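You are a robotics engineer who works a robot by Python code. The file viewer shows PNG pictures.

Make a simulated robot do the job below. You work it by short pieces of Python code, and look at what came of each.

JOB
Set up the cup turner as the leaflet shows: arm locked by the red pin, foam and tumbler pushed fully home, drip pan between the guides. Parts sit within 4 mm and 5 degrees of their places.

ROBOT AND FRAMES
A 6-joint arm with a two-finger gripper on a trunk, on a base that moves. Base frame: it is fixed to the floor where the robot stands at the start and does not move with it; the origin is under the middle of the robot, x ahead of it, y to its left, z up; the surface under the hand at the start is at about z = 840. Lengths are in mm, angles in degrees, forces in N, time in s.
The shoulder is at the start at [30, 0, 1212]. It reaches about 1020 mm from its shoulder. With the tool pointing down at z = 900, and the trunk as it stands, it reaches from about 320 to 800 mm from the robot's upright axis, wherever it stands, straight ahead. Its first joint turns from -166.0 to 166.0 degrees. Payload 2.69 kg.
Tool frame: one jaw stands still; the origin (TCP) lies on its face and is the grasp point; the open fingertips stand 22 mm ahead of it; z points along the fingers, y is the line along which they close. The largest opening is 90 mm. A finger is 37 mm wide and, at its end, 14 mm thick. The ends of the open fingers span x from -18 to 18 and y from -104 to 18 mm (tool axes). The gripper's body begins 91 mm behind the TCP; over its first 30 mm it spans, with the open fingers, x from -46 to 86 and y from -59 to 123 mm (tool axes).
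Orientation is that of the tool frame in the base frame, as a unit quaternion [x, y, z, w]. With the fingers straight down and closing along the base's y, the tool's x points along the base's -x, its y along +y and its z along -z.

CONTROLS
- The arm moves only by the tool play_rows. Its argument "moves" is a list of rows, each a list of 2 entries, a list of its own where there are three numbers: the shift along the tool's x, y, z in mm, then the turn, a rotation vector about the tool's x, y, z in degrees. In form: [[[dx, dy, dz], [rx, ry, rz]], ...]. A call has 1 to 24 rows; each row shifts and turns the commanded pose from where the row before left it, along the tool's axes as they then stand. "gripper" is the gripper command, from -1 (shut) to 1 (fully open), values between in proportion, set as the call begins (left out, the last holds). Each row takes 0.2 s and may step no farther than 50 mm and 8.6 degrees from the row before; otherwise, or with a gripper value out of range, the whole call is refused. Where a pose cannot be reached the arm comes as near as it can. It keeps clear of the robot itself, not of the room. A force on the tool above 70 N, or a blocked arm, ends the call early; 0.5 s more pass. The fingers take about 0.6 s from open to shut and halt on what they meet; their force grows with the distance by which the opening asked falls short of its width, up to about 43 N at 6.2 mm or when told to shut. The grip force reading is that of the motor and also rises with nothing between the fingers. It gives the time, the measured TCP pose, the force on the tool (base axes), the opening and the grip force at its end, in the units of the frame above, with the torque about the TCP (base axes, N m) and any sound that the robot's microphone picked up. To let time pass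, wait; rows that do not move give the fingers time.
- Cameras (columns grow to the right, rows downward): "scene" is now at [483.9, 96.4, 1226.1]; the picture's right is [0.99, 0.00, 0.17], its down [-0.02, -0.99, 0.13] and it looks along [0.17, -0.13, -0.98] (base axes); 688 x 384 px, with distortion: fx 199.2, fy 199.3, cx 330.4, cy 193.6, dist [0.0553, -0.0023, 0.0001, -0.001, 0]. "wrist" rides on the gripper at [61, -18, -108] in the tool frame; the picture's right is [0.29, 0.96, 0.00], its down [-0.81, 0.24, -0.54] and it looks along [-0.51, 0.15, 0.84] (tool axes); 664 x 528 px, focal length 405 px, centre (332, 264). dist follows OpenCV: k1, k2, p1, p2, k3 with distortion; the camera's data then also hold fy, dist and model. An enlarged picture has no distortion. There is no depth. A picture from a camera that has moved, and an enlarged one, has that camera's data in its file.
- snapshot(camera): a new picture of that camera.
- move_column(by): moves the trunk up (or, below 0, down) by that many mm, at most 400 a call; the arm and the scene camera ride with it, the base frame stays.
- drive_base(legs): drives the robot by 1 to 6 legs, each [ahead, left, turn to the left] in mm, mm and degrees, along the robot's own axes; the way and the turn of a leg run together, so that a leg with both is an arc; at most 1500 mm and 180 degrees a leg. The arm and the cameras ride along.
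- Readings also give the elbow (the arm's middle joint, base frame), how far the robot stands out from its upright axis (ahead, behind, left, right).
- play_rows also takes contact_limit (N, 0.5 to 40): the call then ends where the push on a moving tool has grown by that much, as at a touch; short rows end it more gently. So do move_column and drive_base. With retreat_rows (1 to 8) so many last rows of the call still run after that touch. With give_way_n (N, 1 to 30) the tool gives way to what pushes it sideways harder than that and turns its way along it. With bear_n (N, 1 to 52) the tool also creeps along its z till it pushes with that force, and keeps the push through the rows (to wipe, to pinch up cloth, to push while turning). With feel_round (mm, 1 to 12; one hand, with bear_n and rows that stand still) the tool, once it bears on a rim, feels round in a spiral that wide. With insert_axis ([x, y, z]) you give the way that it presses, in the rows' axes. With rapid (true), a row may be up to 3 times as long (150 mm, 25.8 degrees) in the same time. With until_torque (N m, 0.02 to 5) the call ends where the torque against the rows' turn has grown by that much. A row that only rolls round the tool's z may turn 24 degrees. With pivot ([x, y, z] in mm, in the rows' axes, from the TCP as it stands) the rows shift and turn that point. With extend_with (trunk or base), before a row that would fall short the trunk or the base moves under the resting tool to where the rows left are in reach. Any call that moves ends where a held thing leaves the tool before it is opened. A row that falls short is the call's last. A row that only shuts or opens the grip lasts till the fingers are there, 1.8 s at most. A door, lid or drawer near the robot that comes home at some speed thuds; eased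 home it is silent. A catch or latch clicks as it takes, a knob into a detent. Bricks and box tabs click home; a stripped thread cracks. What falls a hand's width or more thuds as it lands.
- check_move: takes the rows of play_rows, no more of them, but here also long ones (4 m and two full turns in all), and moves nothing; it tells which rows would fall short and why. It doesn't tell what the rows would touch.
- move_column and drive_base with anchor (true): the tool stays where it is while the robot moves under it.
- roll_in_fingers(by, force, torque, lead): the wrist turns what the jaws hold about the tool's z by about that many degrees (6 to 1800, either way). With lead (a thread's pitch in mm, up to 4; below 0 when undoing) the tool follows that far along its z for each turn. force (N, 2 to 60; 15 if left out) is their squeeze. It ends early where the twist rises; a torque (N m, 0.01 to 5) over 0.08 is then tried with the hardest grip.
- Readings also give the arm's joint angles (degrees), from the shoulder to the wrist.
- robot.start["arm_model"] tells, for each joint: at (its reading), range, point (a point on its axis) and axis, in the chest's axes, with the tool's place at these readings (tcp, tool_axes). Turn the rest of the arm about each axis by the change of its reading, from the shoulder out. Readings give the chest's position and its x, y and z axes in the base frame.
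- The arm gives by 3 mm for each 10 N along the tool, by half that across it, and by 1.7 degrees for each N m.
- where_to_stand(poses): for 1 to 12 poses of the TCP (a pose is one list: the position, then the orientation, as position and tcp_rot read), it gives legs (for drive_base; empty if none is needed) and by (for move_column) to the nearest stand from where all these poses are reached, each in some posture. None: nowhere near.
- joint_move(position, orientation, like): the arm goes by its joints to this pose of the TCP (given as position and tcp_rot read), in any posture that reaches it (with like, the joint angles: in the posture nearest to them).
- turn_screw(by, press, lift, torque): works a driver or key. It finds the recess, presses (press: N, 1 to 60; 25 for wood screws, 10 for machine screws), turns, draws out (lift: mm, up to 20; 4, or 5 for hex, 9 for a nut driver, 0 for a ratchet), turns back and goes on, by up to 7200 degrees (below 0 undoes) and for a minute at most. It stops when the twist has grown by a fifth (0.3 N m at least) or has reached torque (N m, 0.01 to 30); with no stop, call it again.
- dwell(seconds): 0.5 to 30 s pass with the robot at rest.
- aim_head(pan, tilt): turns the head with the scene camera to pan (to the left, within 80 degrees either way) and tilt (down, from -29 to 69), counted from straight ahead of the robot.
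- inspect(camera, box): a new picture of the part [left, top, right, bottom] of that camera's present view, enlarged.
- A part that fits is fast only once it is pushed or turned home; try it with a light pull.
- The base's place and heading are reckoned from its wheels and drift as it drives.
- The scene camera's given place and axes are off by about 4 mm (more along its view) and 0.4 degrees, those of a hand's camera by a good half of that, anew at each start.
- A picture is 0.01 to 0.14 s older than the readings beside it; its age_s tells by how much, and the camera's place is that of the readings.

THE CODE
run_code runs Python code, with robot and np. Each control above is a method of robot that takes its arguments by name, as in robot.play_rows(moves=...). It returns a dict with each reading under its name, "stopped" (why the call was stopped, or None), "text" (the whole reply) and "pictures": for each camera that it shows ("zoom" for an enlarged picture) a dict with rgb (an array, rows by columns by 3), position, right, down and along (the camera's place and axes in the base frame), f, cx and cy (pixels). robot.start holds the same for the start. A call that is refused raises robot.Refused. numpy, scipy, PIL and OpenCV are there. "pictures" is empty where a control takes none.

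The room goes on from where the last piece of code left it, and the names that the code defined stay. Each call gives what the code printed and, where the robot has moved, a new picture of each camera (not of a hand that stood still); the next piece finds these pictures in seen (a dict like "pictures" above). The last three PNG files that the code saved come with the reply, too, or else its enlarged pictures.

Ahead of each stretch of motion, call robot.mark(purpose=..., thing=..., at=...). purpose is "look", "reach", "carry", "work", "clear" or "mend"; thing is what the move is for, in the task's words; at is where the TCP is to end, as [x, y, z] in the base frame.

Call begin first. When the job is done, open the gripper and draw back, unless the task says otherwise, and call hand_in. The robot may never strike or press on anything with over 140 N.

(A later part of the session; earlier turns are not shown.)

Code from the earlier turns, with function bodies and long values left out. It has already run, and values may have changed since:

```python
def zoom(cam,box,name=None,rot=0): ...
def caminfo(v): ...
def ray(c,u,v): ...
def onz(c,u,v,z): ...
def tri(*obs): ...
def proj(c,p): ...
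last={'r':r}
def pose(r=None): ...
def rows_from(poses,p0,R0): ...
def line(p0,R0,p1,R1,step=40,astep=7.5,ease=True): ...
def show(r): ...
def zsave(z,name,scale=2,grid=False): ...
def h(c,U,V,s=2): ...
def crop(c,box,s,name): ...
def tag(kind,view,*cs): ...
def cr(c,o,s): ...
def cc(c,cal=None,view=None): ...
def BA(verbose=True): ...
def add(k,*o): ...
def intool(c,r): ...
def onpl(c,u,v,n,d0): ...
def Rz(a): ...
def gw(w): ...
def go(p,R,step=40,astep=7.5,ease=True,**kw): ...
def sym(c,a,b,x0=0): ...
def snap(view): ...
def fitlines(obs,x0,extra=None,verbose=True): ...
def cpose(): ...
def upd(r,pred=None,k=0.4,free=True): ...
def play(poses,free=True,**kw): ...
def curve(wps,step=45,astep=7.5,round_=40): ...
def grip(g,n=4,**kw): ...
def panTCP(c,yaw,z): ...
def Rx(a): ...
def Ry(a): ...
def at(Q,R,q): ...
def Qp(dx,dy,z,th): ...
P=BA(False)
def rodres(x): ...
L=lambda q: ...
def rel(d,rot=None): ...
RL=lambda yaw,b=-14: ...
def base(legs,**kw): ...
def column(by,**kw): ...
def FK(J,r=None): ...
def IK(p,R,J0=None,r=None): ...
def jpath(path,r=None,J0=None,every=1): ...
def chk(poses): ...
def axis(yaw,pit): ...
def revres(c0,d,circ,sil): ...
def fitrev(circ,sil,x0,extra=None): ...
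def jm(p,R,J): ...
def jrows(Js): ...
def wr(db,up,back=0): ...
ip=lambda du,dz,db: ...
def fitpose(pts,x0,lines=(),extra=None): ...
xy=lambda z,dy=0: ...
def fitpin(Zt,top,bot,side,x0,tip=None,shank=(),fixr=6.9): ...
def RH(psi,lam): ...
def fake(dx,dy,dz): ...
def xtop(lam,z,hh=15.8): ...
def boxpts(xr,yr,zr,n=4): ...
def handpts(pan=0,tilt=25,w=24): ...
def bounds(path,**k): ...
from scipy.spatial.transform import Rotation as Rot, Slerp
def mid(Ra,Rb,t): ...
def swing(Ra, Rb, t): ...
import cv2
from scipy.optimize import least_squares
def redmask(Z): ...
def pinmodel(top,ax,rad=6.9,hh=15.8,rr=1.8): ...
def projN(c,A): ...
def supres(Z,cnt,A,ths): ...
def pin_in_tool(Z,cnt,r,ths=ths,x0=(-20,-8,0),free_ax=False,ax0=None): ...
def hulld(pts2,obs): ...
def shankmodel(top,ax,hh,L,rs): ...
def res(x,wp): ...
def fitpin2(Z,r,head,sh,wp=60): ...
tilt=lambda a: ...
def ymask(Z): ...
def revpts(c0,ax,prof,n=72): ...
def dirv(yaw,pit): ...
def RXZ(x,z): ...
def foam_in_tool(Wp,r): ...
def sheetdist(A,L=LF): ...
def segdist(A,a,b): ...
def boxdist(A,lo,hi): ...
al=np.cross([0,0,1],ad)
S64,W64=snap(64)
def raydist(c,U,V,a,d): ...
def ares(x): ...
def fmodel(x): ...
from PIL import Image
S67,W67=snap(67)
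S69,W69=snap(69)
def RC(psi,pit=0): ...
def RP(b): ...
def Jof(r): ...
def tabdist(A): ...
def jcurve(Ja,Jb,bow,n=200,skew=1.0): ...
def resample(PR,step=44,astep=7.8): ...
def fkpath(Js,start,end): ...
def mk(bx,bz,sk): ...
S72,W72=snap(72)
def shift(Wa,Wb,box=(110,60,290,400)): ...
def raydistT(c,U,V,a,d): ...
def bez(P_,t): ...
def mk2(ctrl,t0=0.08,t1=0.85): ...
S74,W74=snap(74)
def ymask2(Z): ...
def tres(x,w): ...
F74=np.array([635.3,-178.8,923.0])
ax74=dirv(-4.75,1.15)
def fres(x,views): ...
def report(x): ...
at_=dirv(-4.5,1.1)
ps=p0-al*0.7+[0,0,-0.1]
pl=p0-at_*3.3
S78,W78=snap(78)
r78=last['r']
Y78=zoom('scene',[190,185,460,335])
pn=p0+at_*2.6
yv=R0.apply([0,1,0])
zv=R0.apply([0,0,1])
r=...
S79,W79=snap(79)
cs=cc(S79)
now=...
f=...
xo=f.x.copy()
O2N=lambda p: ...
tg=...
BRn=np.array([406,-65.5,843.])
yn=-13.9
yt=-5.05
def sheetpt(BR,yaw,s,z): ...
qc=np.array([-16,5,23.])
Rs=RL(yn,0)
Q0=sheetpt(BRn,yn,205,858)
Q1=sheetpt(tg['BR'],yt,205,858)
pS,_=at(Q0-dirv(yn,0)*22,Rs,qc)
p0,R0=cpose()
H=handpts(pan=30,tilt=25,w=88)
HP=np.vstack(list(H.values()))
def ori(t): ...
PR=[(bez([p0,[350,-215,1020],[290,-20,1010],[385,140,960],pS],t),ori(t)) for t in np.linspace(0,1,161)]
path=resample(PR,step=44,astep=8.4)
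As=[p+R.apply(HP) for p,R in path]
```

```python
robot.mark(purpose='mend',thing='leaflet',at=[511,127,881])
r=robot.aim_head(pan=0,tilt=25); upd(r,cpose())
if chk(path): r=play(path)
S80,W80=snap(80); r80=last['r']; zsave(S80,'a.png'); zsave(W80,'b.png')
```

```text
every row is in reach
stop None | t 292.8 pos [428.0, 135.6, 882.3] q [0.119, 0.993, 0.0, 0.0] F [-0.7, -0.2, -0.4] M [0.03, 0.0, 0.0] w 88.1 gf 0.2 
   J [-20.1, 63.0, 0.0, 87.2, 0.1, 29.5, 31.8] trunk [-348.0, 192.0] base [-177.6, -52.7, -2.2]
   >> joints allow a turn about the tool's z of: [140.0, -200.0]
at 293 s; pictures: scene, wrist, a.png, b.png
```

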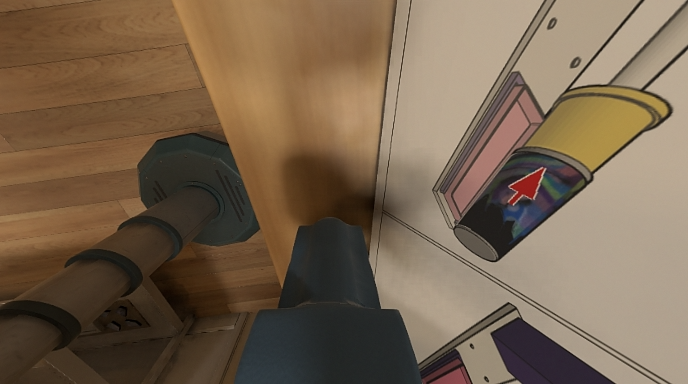

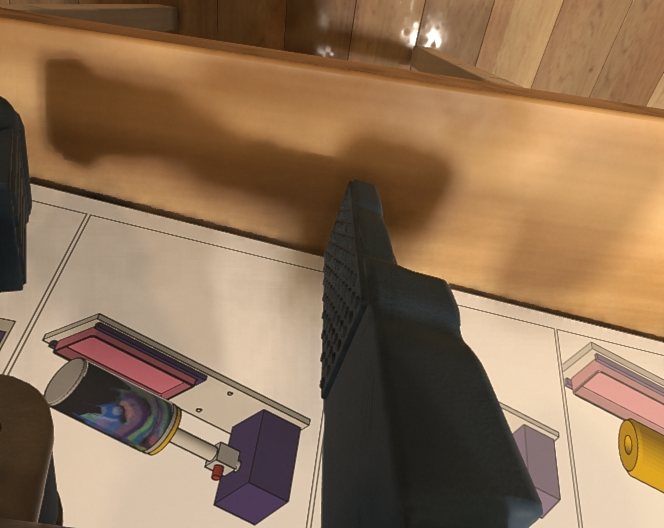

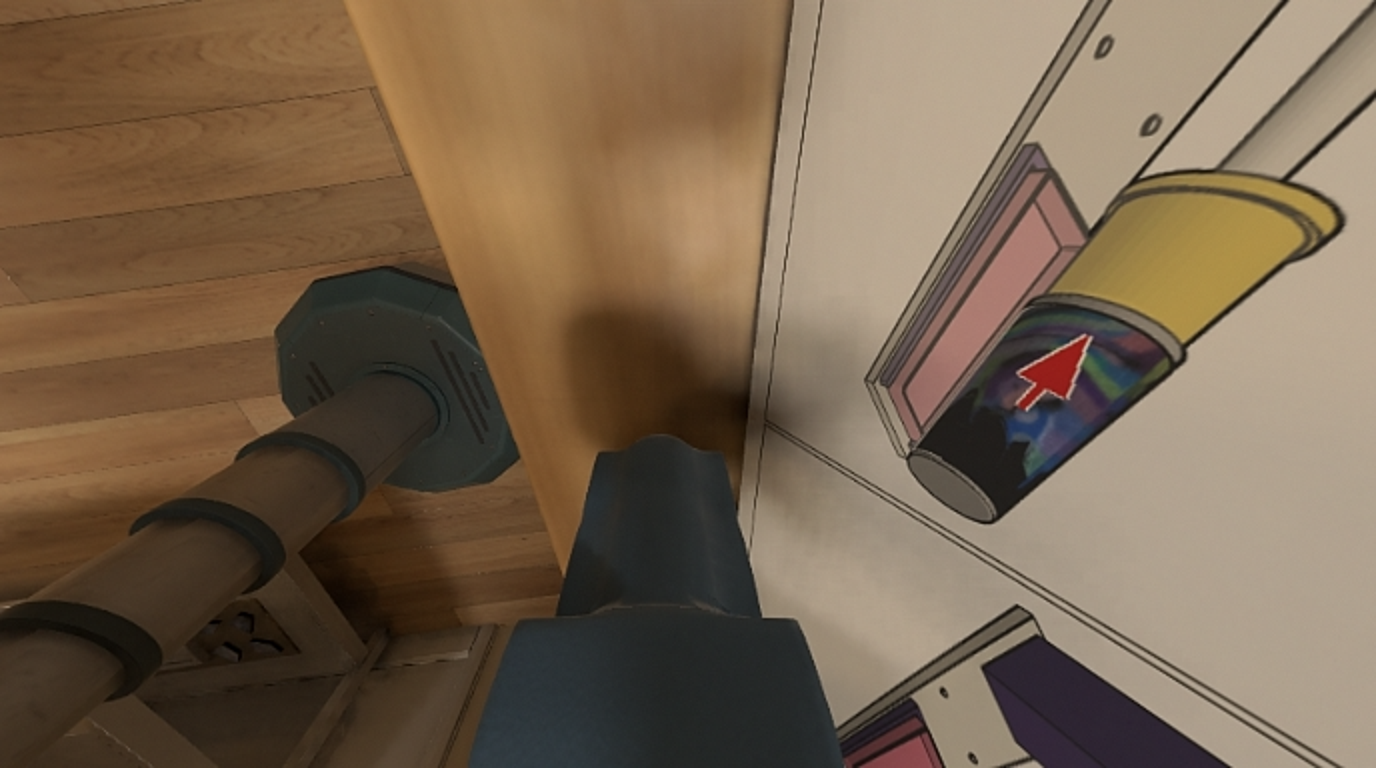

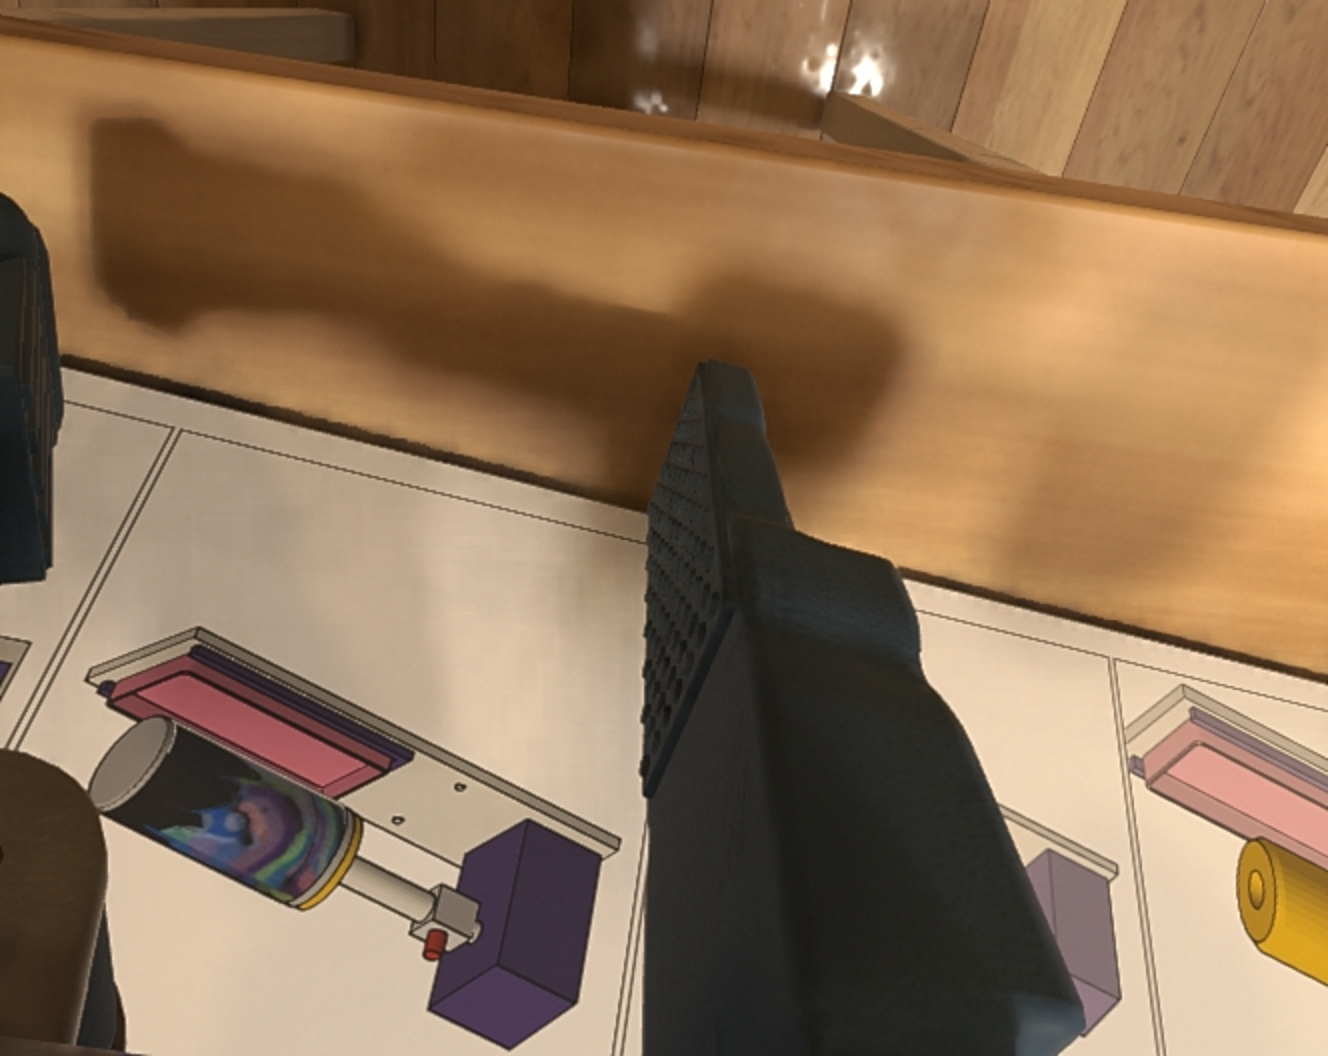

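```python
def leafpose(Wp,a,b,m):
    c=cc(Wp); A=onz(c,a[0]/2,a[1]/2,843); B=onz(c,b[0]/2,b[1]/2,843); M=onz(c,m[0]/2,m[1]/2,849)
    y=-np.degrees(np.arctan2((B-A)[0],(B-A)[1])); e=(B-A)/np.linalg.norm(B-A); return y,A+e*((M-A)@e)
y80,M80=leafpose(W80,(62,366),(1326,684),(178,428)); print(y80,M80,'s of divider',(M80-BRn)@dirv(y80+90,0))
def pushpose(t): 
    yw=yn+(-5.3-yn)*t; return at(Q0+(Q1-Q0)*t,RL(yw+2.0*min(1,t*3),0),qc)
p0,R0=cpose()
path=[at(Q0-dirv(yn,0)*12,Rs,qc),at(Q0-dirv(yn,0)*3,Rs,qc)]+[pushpose(t) for t in (0.1,0.22,0.36,0.5)]
if chk(path): r=play(path,free=False,contact_limit=14)
S81,W81=snap(81); r81=last['r']; zsave(W81,'b.png')
```

```text
-13.68547887871439 [427.55  46.08 843.  ] s of divider 113.50680136087202
every row is in reach
stop None | t 295.4 pos [476.7, 128.6, 879.3] q [0.068, 0.998, -0.004, 0.002] F [0.1, 0.2, -0.3] M [-0.09, -0.02, -0.02] w 88.1 gf 0.4 
   J [-18.4, 67.6, 0.0, 75.6, -0.9, 36.4, 24.9] trunk [-348.0, 192.0] base [-177.6, -52.7, -2.2]
   >> joints allow a turn about the tool's z of: [140.0, -190.0]
at 295 s; pictures: scene, wrist, b.png
```

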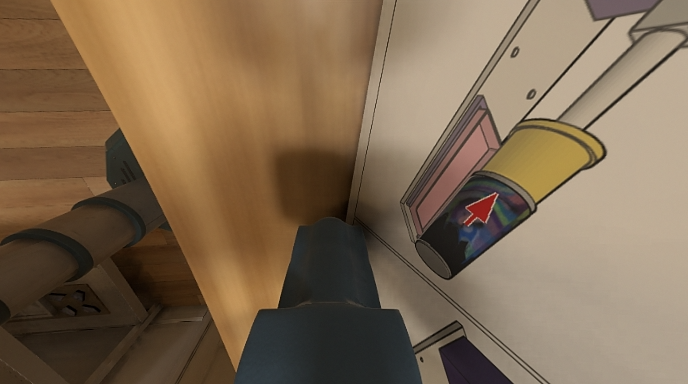

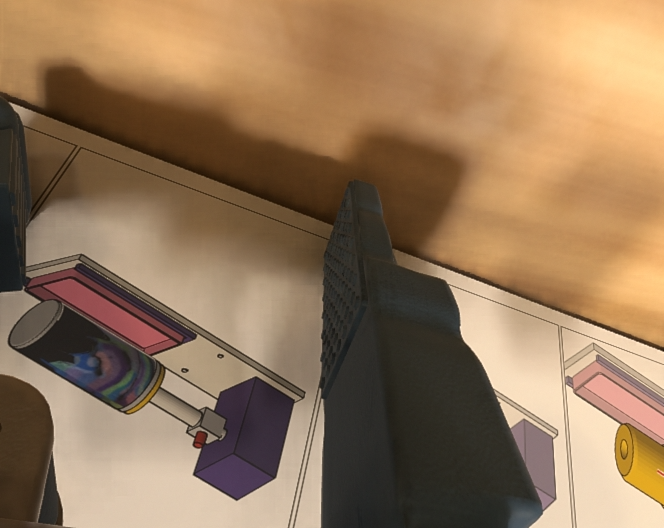

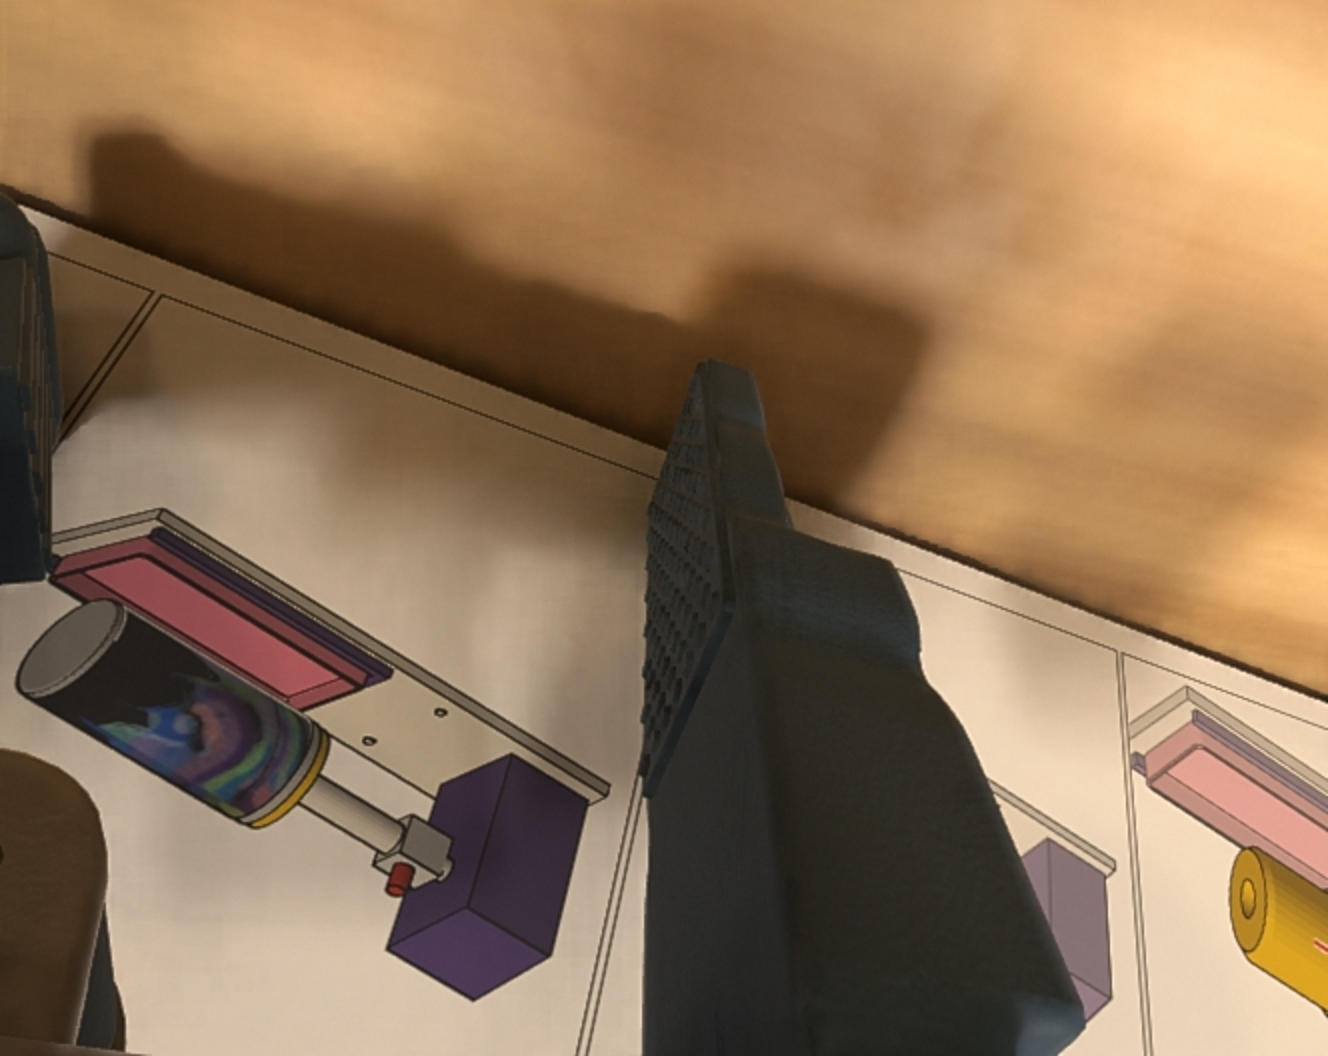

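```python
y81,M81=leafpose(W81,(20,203),(1326,703),(158,293)); print(y81,M81)
def leafall(y,M):
    BR=M-dirv(y+90,0)*112; d={'BR':BR,'mid':BR+dirv(y+90,0)*216,'BL':BR+dirv(y+90,0)*432,'footR':BR+Rz(y).apply([190,4,0])}
    print({k:v[:2].round(1) for k,v in d.items()},'err BR',(BR-tg['BR'])[:2].round(1),'err BL',(d['BL']-tg['BL'])[:2].round(1),'plate gap',((d['footR']-O2N(P['plL']))@al).round(1))
    c=BR+Rz(y).apply([85,216,0]); c0=tg['BR']+Rz(-5.3).apply([85,216,0]); print('centre err',(c-c0)[:2].round(1))
leafall(y80,M80); leafall(y81,M81)
```

```text
-14.061674372077663 [462.83  41.44 843.  ]
{'BR': array([401.1, -62.7]), 'mid': array([452.2, 147.1]), 'BL': array([503.3, 357. ]), 'footR': array([ 586.6, -103.8])} err BR [-99.7  10. ] err BL [-37.4  -1.2] plate gap 11.5
centre err [-70.6  -7.5]
{'BR': array([435.6, -67.2]), 'mid': array([488.1, 142.3]), 'BL': array([540.6, 351.8]), 'footR': array([ 620.9, -109.5])} err BR [-65.1   5.5] err BL [-0.  -6.4] plate gap 8.7
centre err [-34.8 -12.8]
at 295 s; pictures: none, as the robot has not moved
```

```python
pm,Rm=pose(r81); p0,R0=cpose()
qm=Rm.inv().apply(np.array([476.5,32,870])-pm); Qm=p0+R0.apply(qm); print(qm)
path=[at(Qm+[dx,-dx*0.04,0],Rz(a)*R0,qm) for dx,a in ((4,3),(11,5),(20,7),(29,8.5),(37,10))]
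if chk(path): r=play(path,free=False,contact_limit=14)
S82,W82=snap(82); r82=last['r']; zsave(W82,'b.png')
```

```text
[-12.86 -95.66  10.1 ]
every row is in reach
stop None | t 296.9 pos [497.6, 125.8, 878.3] q [-0.018, 1.0, -0.003, 0.0] F [-1.4, -0.4, 0.5] M [-0.08, -0.02, -0.12] w 88.1 gf 0.8 
   J [-17.6, 69.8, 0.0, 70.2, -0.7, 39.8, 14.1] trunk [-348.0, 192.0] base [-177.6, -52.7, -2.2]
   >> joints allow a turn about the tool's z of: [160.0, -180.0]
at 297 s; pictures: scene, wrist, b.png
```

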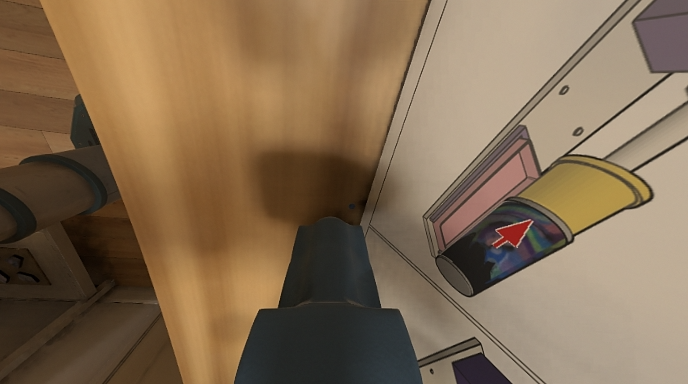

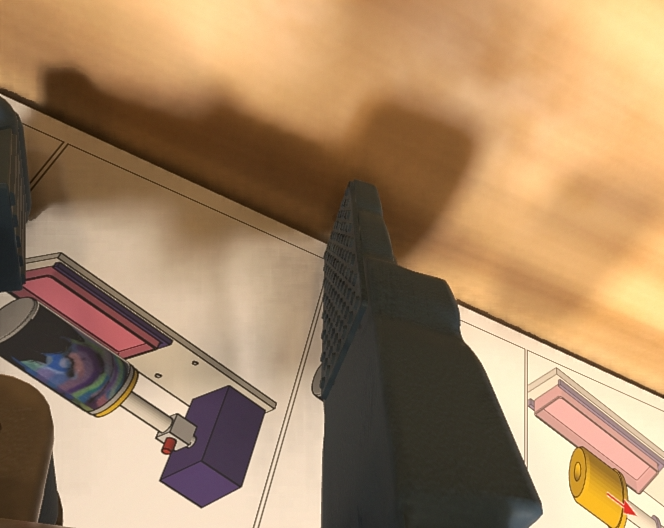

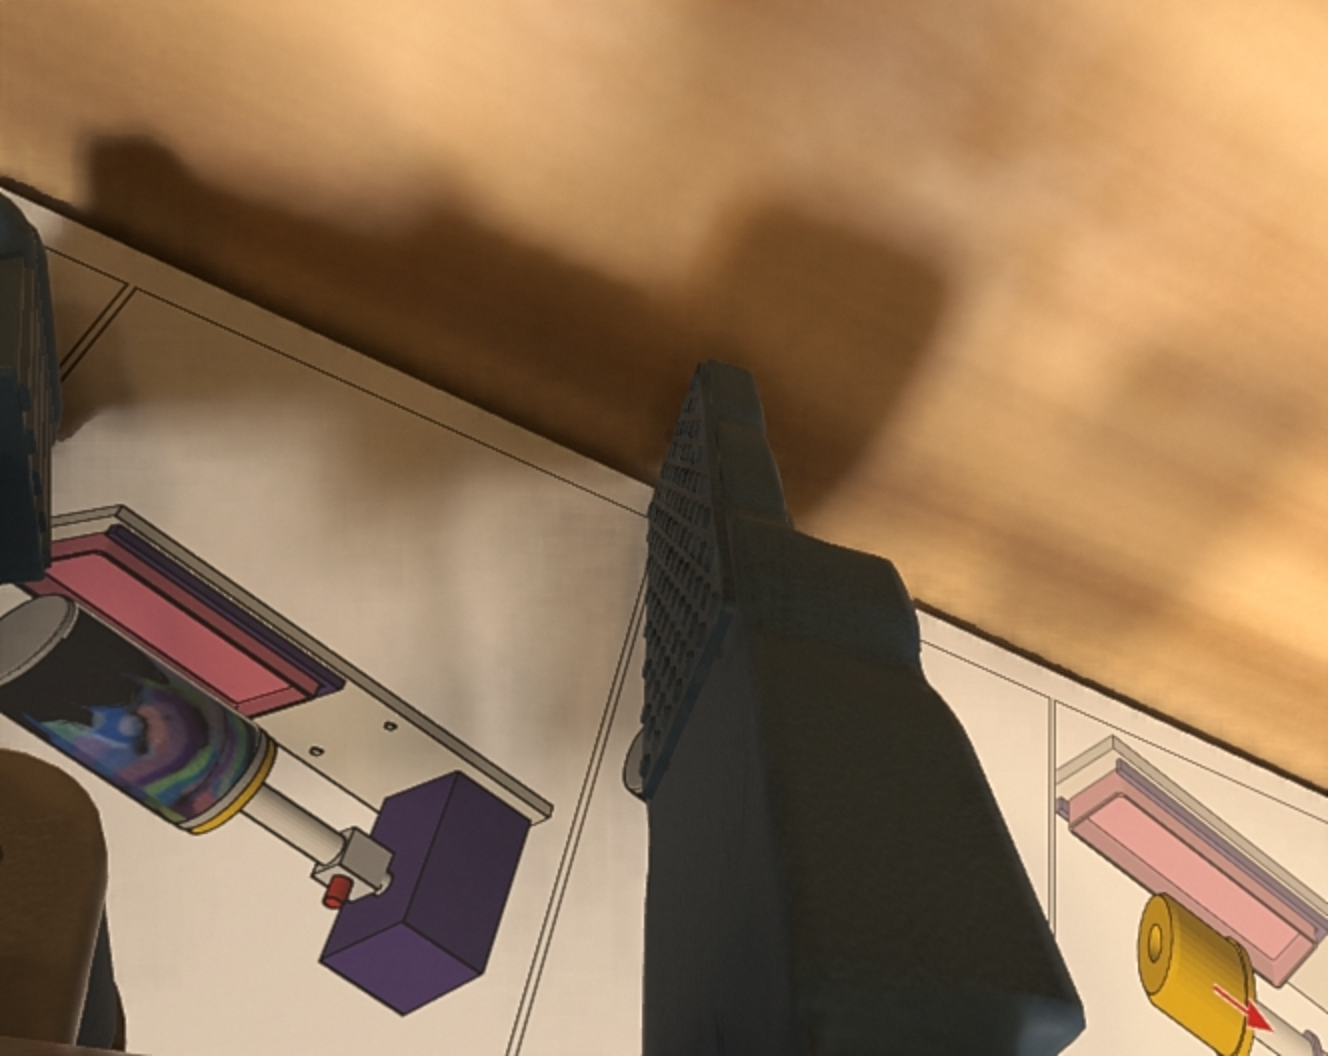

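```python
y82,M82=leafpose(W82,(3,188),(1326,795),(131,286)); print(y82,M82); leafall(y82,M82)
```

```text
-8.981597354681483 [498.89  34.2  843.  ]
{'BR': array([481.4, -76.4]), 'mid': array([515.1, 136.9]), 'BL': array([548.8, 350.3]), 'footR': array([ 669.7, -102.1])} err BR [-19.3  -3.7] err BL [ 8.2 -7.9] plate gap 20.2
centre err [ -6.2 -10.8]
at 297 s; pictures: none, as the robot has not moved
```

```python
robot.mark(purpose='clear',thing='leaflet',at=[370,40,1090])
p0,R0=cpose()
path=curve([(p0+[-30,0,20],R0,20),(np.array([385,75,1000.]),Rz(-6)*R0,45)])
if chk(path): r=play(path,gripper=1)
S83,W83=snap(83); r83=last['r']; zsave(W83,'b.png'); zsave(S83,'a.png')
```

```text
every row is in reach
stop None | t 298.6 pos [383.0, 75.2, 996.5] q [0.03, 1.0, 0.0, 0.005] F [0.9, -0.8, -0.4] M [0.01, 0.02, 0.03] w 88.1 gf 0.0 
   J [-15.5, 44.8, 0.0, 104.5, -0.2, 30.1, 17.2] trunk [-348.0, 192.0] base [-177.6, -52.7, -2.2]
   >> joints allow a turn about the tool's z of: [150.0, -190.0]
at 299 s; pictures: scene, wrist, b.png, a.png
```

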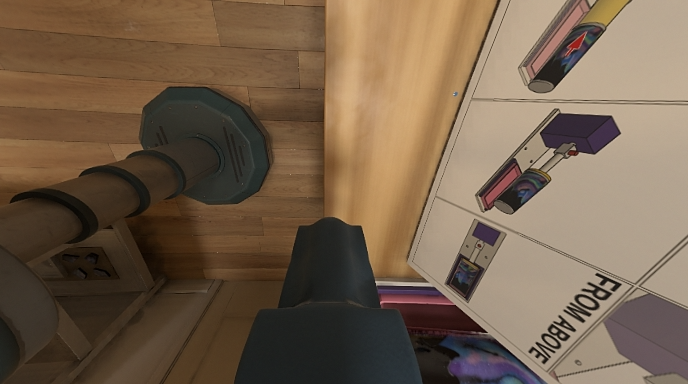

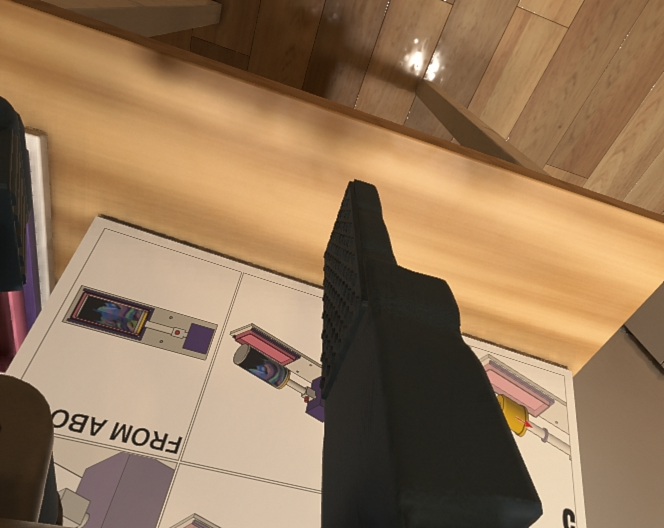

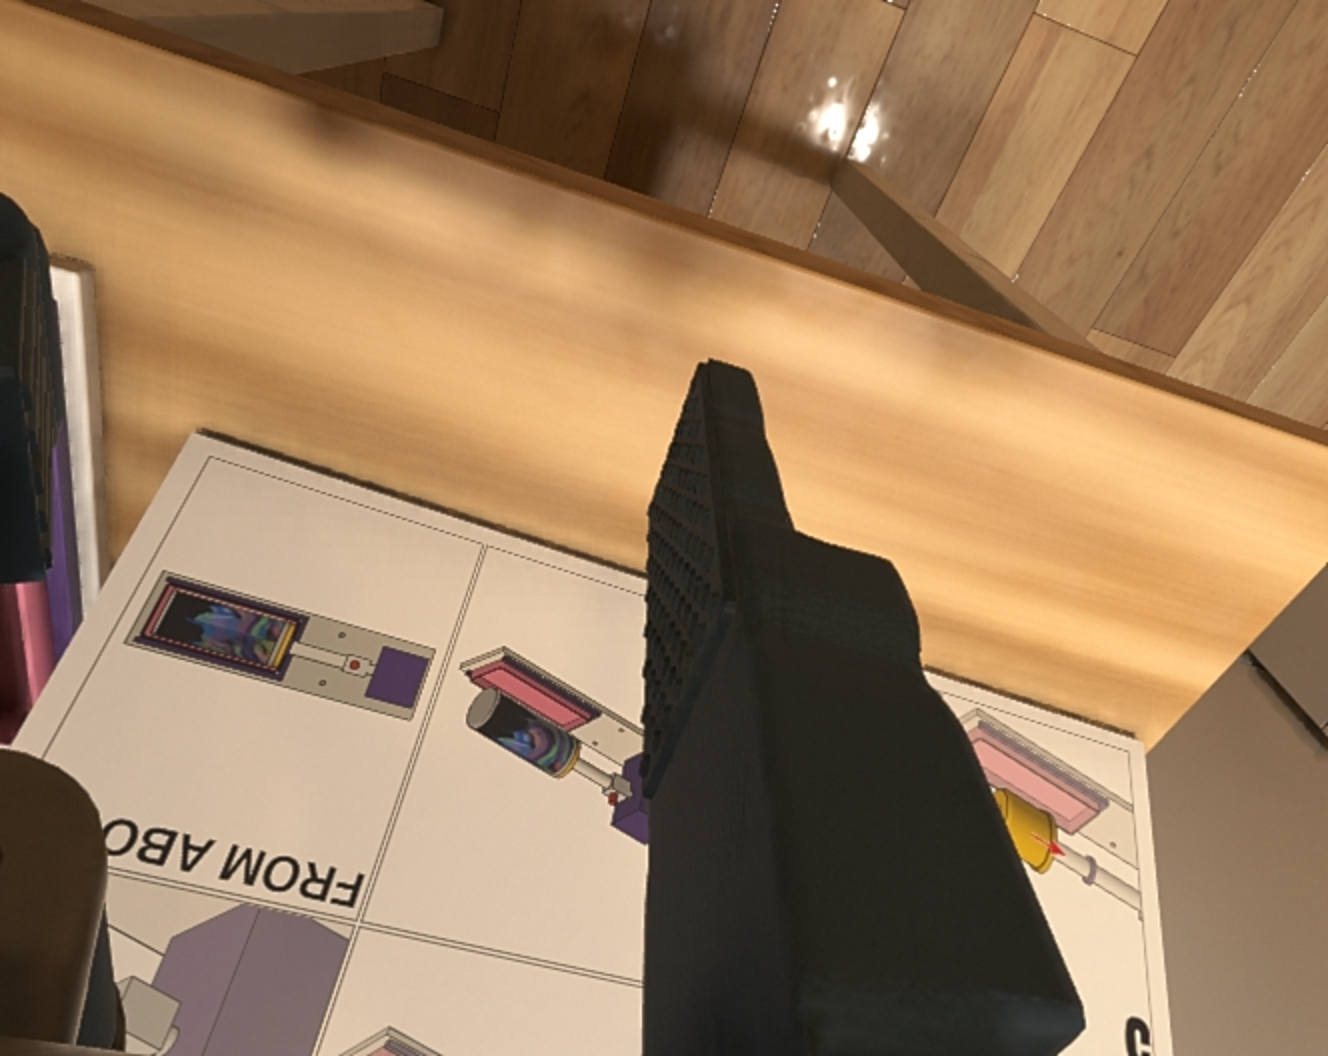

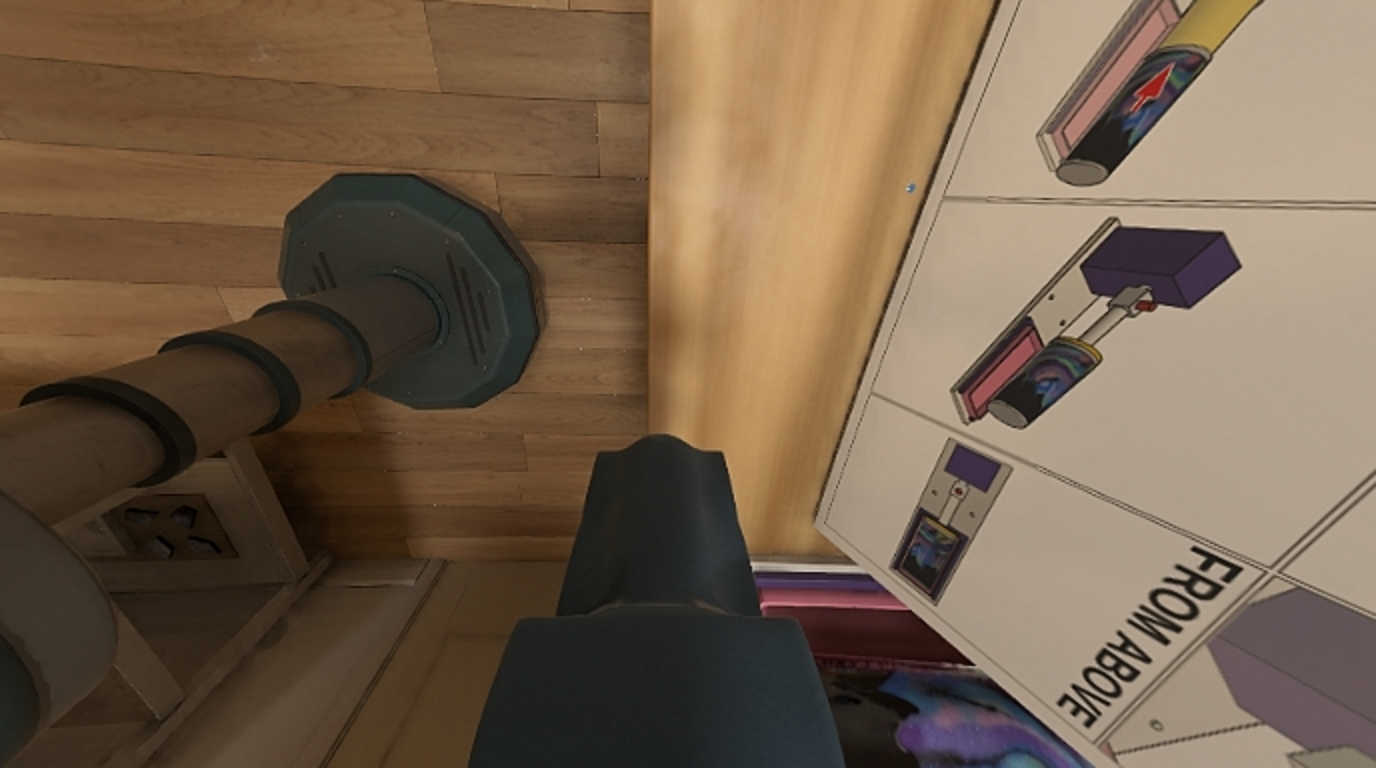

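```python
Z83=zoom('wrist',[55,268,170,360]); tag('w',83,Z83); zsave(Z83,'a.png')
c=cc(W83); print('BR',onz(c,197/2,432/2,843),'BL',onz(c,1143/2,741/2,843),tg['BR'],tg['BL'])
Y83=zoom('scene',[360,262,580,384]); tag('s',83,Y83); zsave(Y83,'b.png')
crop(W69,(160,230,340,320),7,'c.png')
```

```text
5.74 times; it has an f, cx and cy of its own (528, 664, 3)
BR [481.53 -72.11 843.  ] BL [546.87 339.44 843.  ] [500.72 -72.75 843.  ] [540.63 358.21 843.  ]
3.23 times; it has an f, cx and cy of its own (382, 688, 3)
at 299 s; pictures: a.png, b.png, c.png
```

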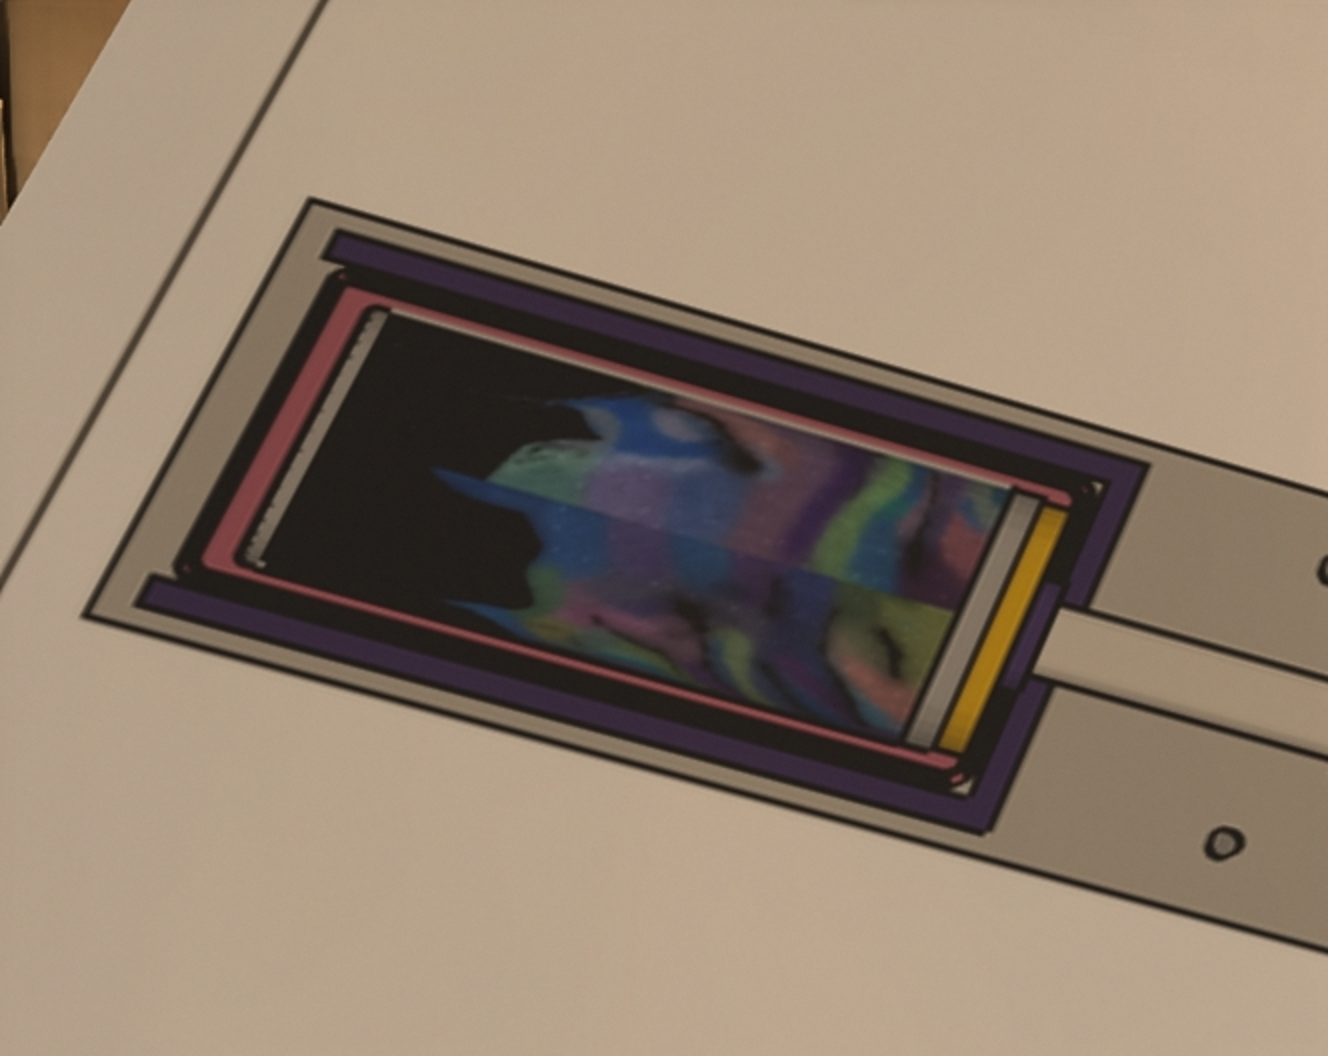

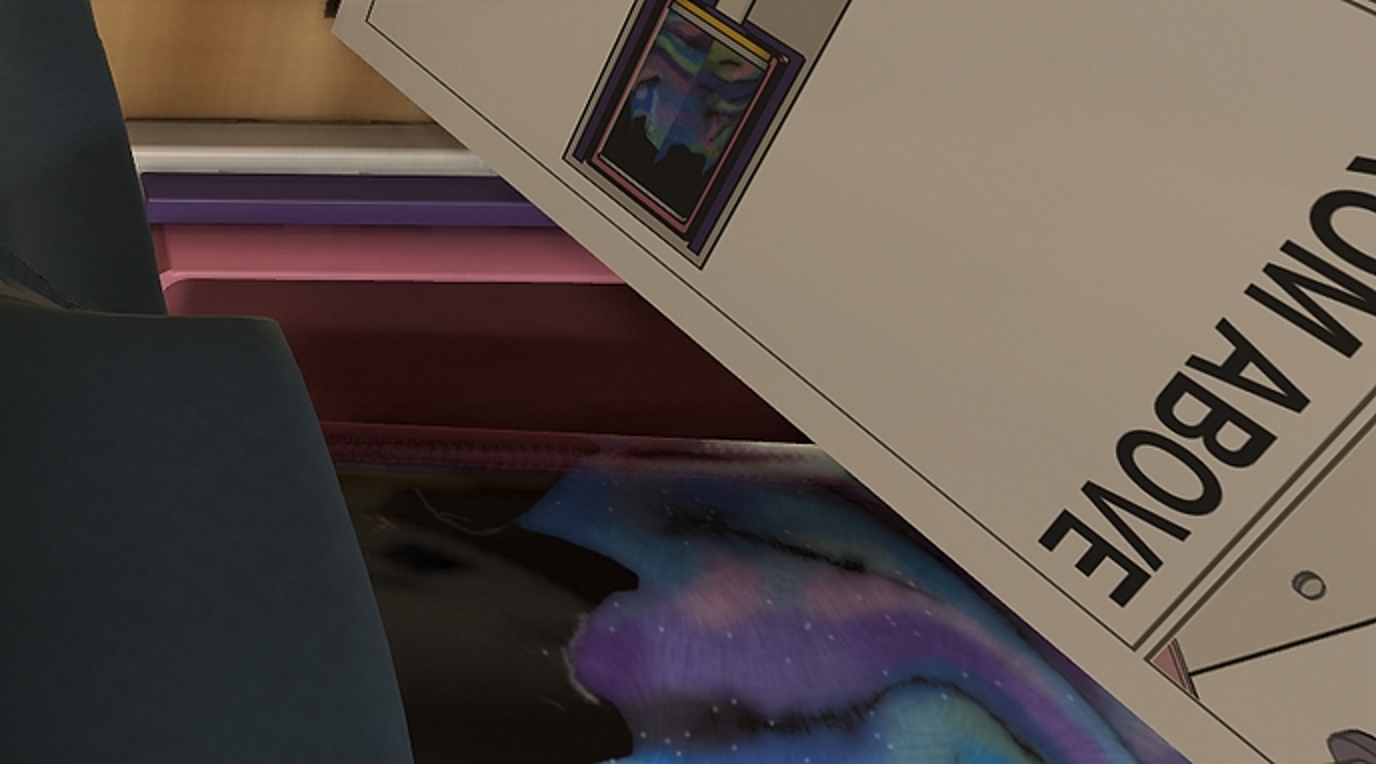

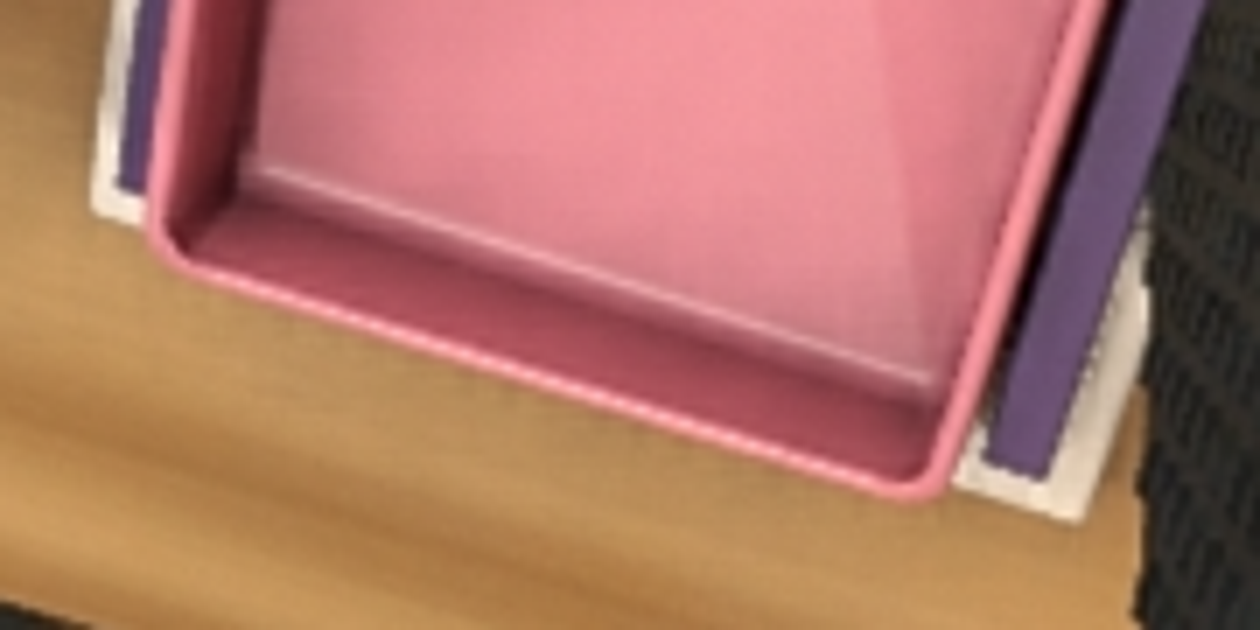

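```python
src=np.float32([(337,231),(1147,466),(986,830),(136,603)]); Lg=np.linalg.norm((P['gEoR']-P['gRo'])[:2]); Wg=np.linalg.norm((P['gEoR']-P['gEoL'])[:2]); print(Lg,Wg)
s=5.5; dst=np.float32([(0,0),(Lg,0),(Lg,Wg),(0,Wg)])*s+[100,60]
Hh=cv2.getPerspectiveTransform(src/2-0.25,np.float32(dst))
im=cv2.warpPerspective(Z83['rgb'],Hh,(1380,720),flags=cv2.INTER_CUBIC); im=np.clip(im*1.5,0,255).astype(np.uint8)
for mm in list(range(0,21,5))+list(range(190,216,5)): cv2.line(im,(int(100+mm*s),0),(int(100+mm*s),150),(0,255,0),1); cv2.putText(im,str(mm),(int(100+mm*s)-10,12+(mm%10)*2),0,0.35,(0,0,255))
Image.fromarray(im).save('a.png')
# real pan: rectify pictures on the rim plane and on the guide-top plane
def rect(pic,z,o,yaw,s=5.5,size=(1380,720)):
    c=cc(pic); e1=dirv(yaw,0); e2=dirv(yaw-90,0)
    gx=np.linspace(0,size[0],70); gy=np.linspace(0,size[1],37)
    UV=np.array([[proj(c,np.r_[(o+e1*(x-100)/s+e2*(y-60)/s)[:2],z]) for x in gx] for y in gy])
    from scipy.interpolate import RectBivariateSpline as RB_
    mx=RB_(gy,gx,UV[...,0])(np.arange(size[1]),np.arange(size[0])).astype(np.float32)-0.5; my=RB_(gy,gx,UV[...,1])(np.arange(size[1]),np.arange(size[0])).astype(np.float32)-0.5
    return cv2.remap(pic['rgb'],mx,my,cv2.INTER_CUBIC)
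o=O2N(P['gLo'])
for z,nm in ((855.5,'b.png'),(867.5,'c.png')):
    im=rect(S64,z,o,-4.8)
    for mm in list(range(0,21,5))+list(range(190,216,5)): cv2.line(im,(int(100+mm*s),450),(int(100+mm*s),700),(0,255,0),1); cv2.putText(im,str(mm),(int(100+mm*s)-10,700+(mm%10)*2),0,0.35,(0,0,255))
    Image.fromarray(im).save(nm)
print(cc(S64)['position'],cc(S67)['position'],cc(S74)['position'],cc(W79)['position'],cc(W67)['position'])
```

```text
211.2224361671456 107.04721624225135
[ 477.15 -271.2   977.04] [ 576.81 -283.48  974.78] [ 407.33 -252.42 1037.88] [ 544.26 -223.84 1119.09] [ 650.17 -208.18 1030.07]
at 299 s; pictures: a.png, b.png, c.png
```

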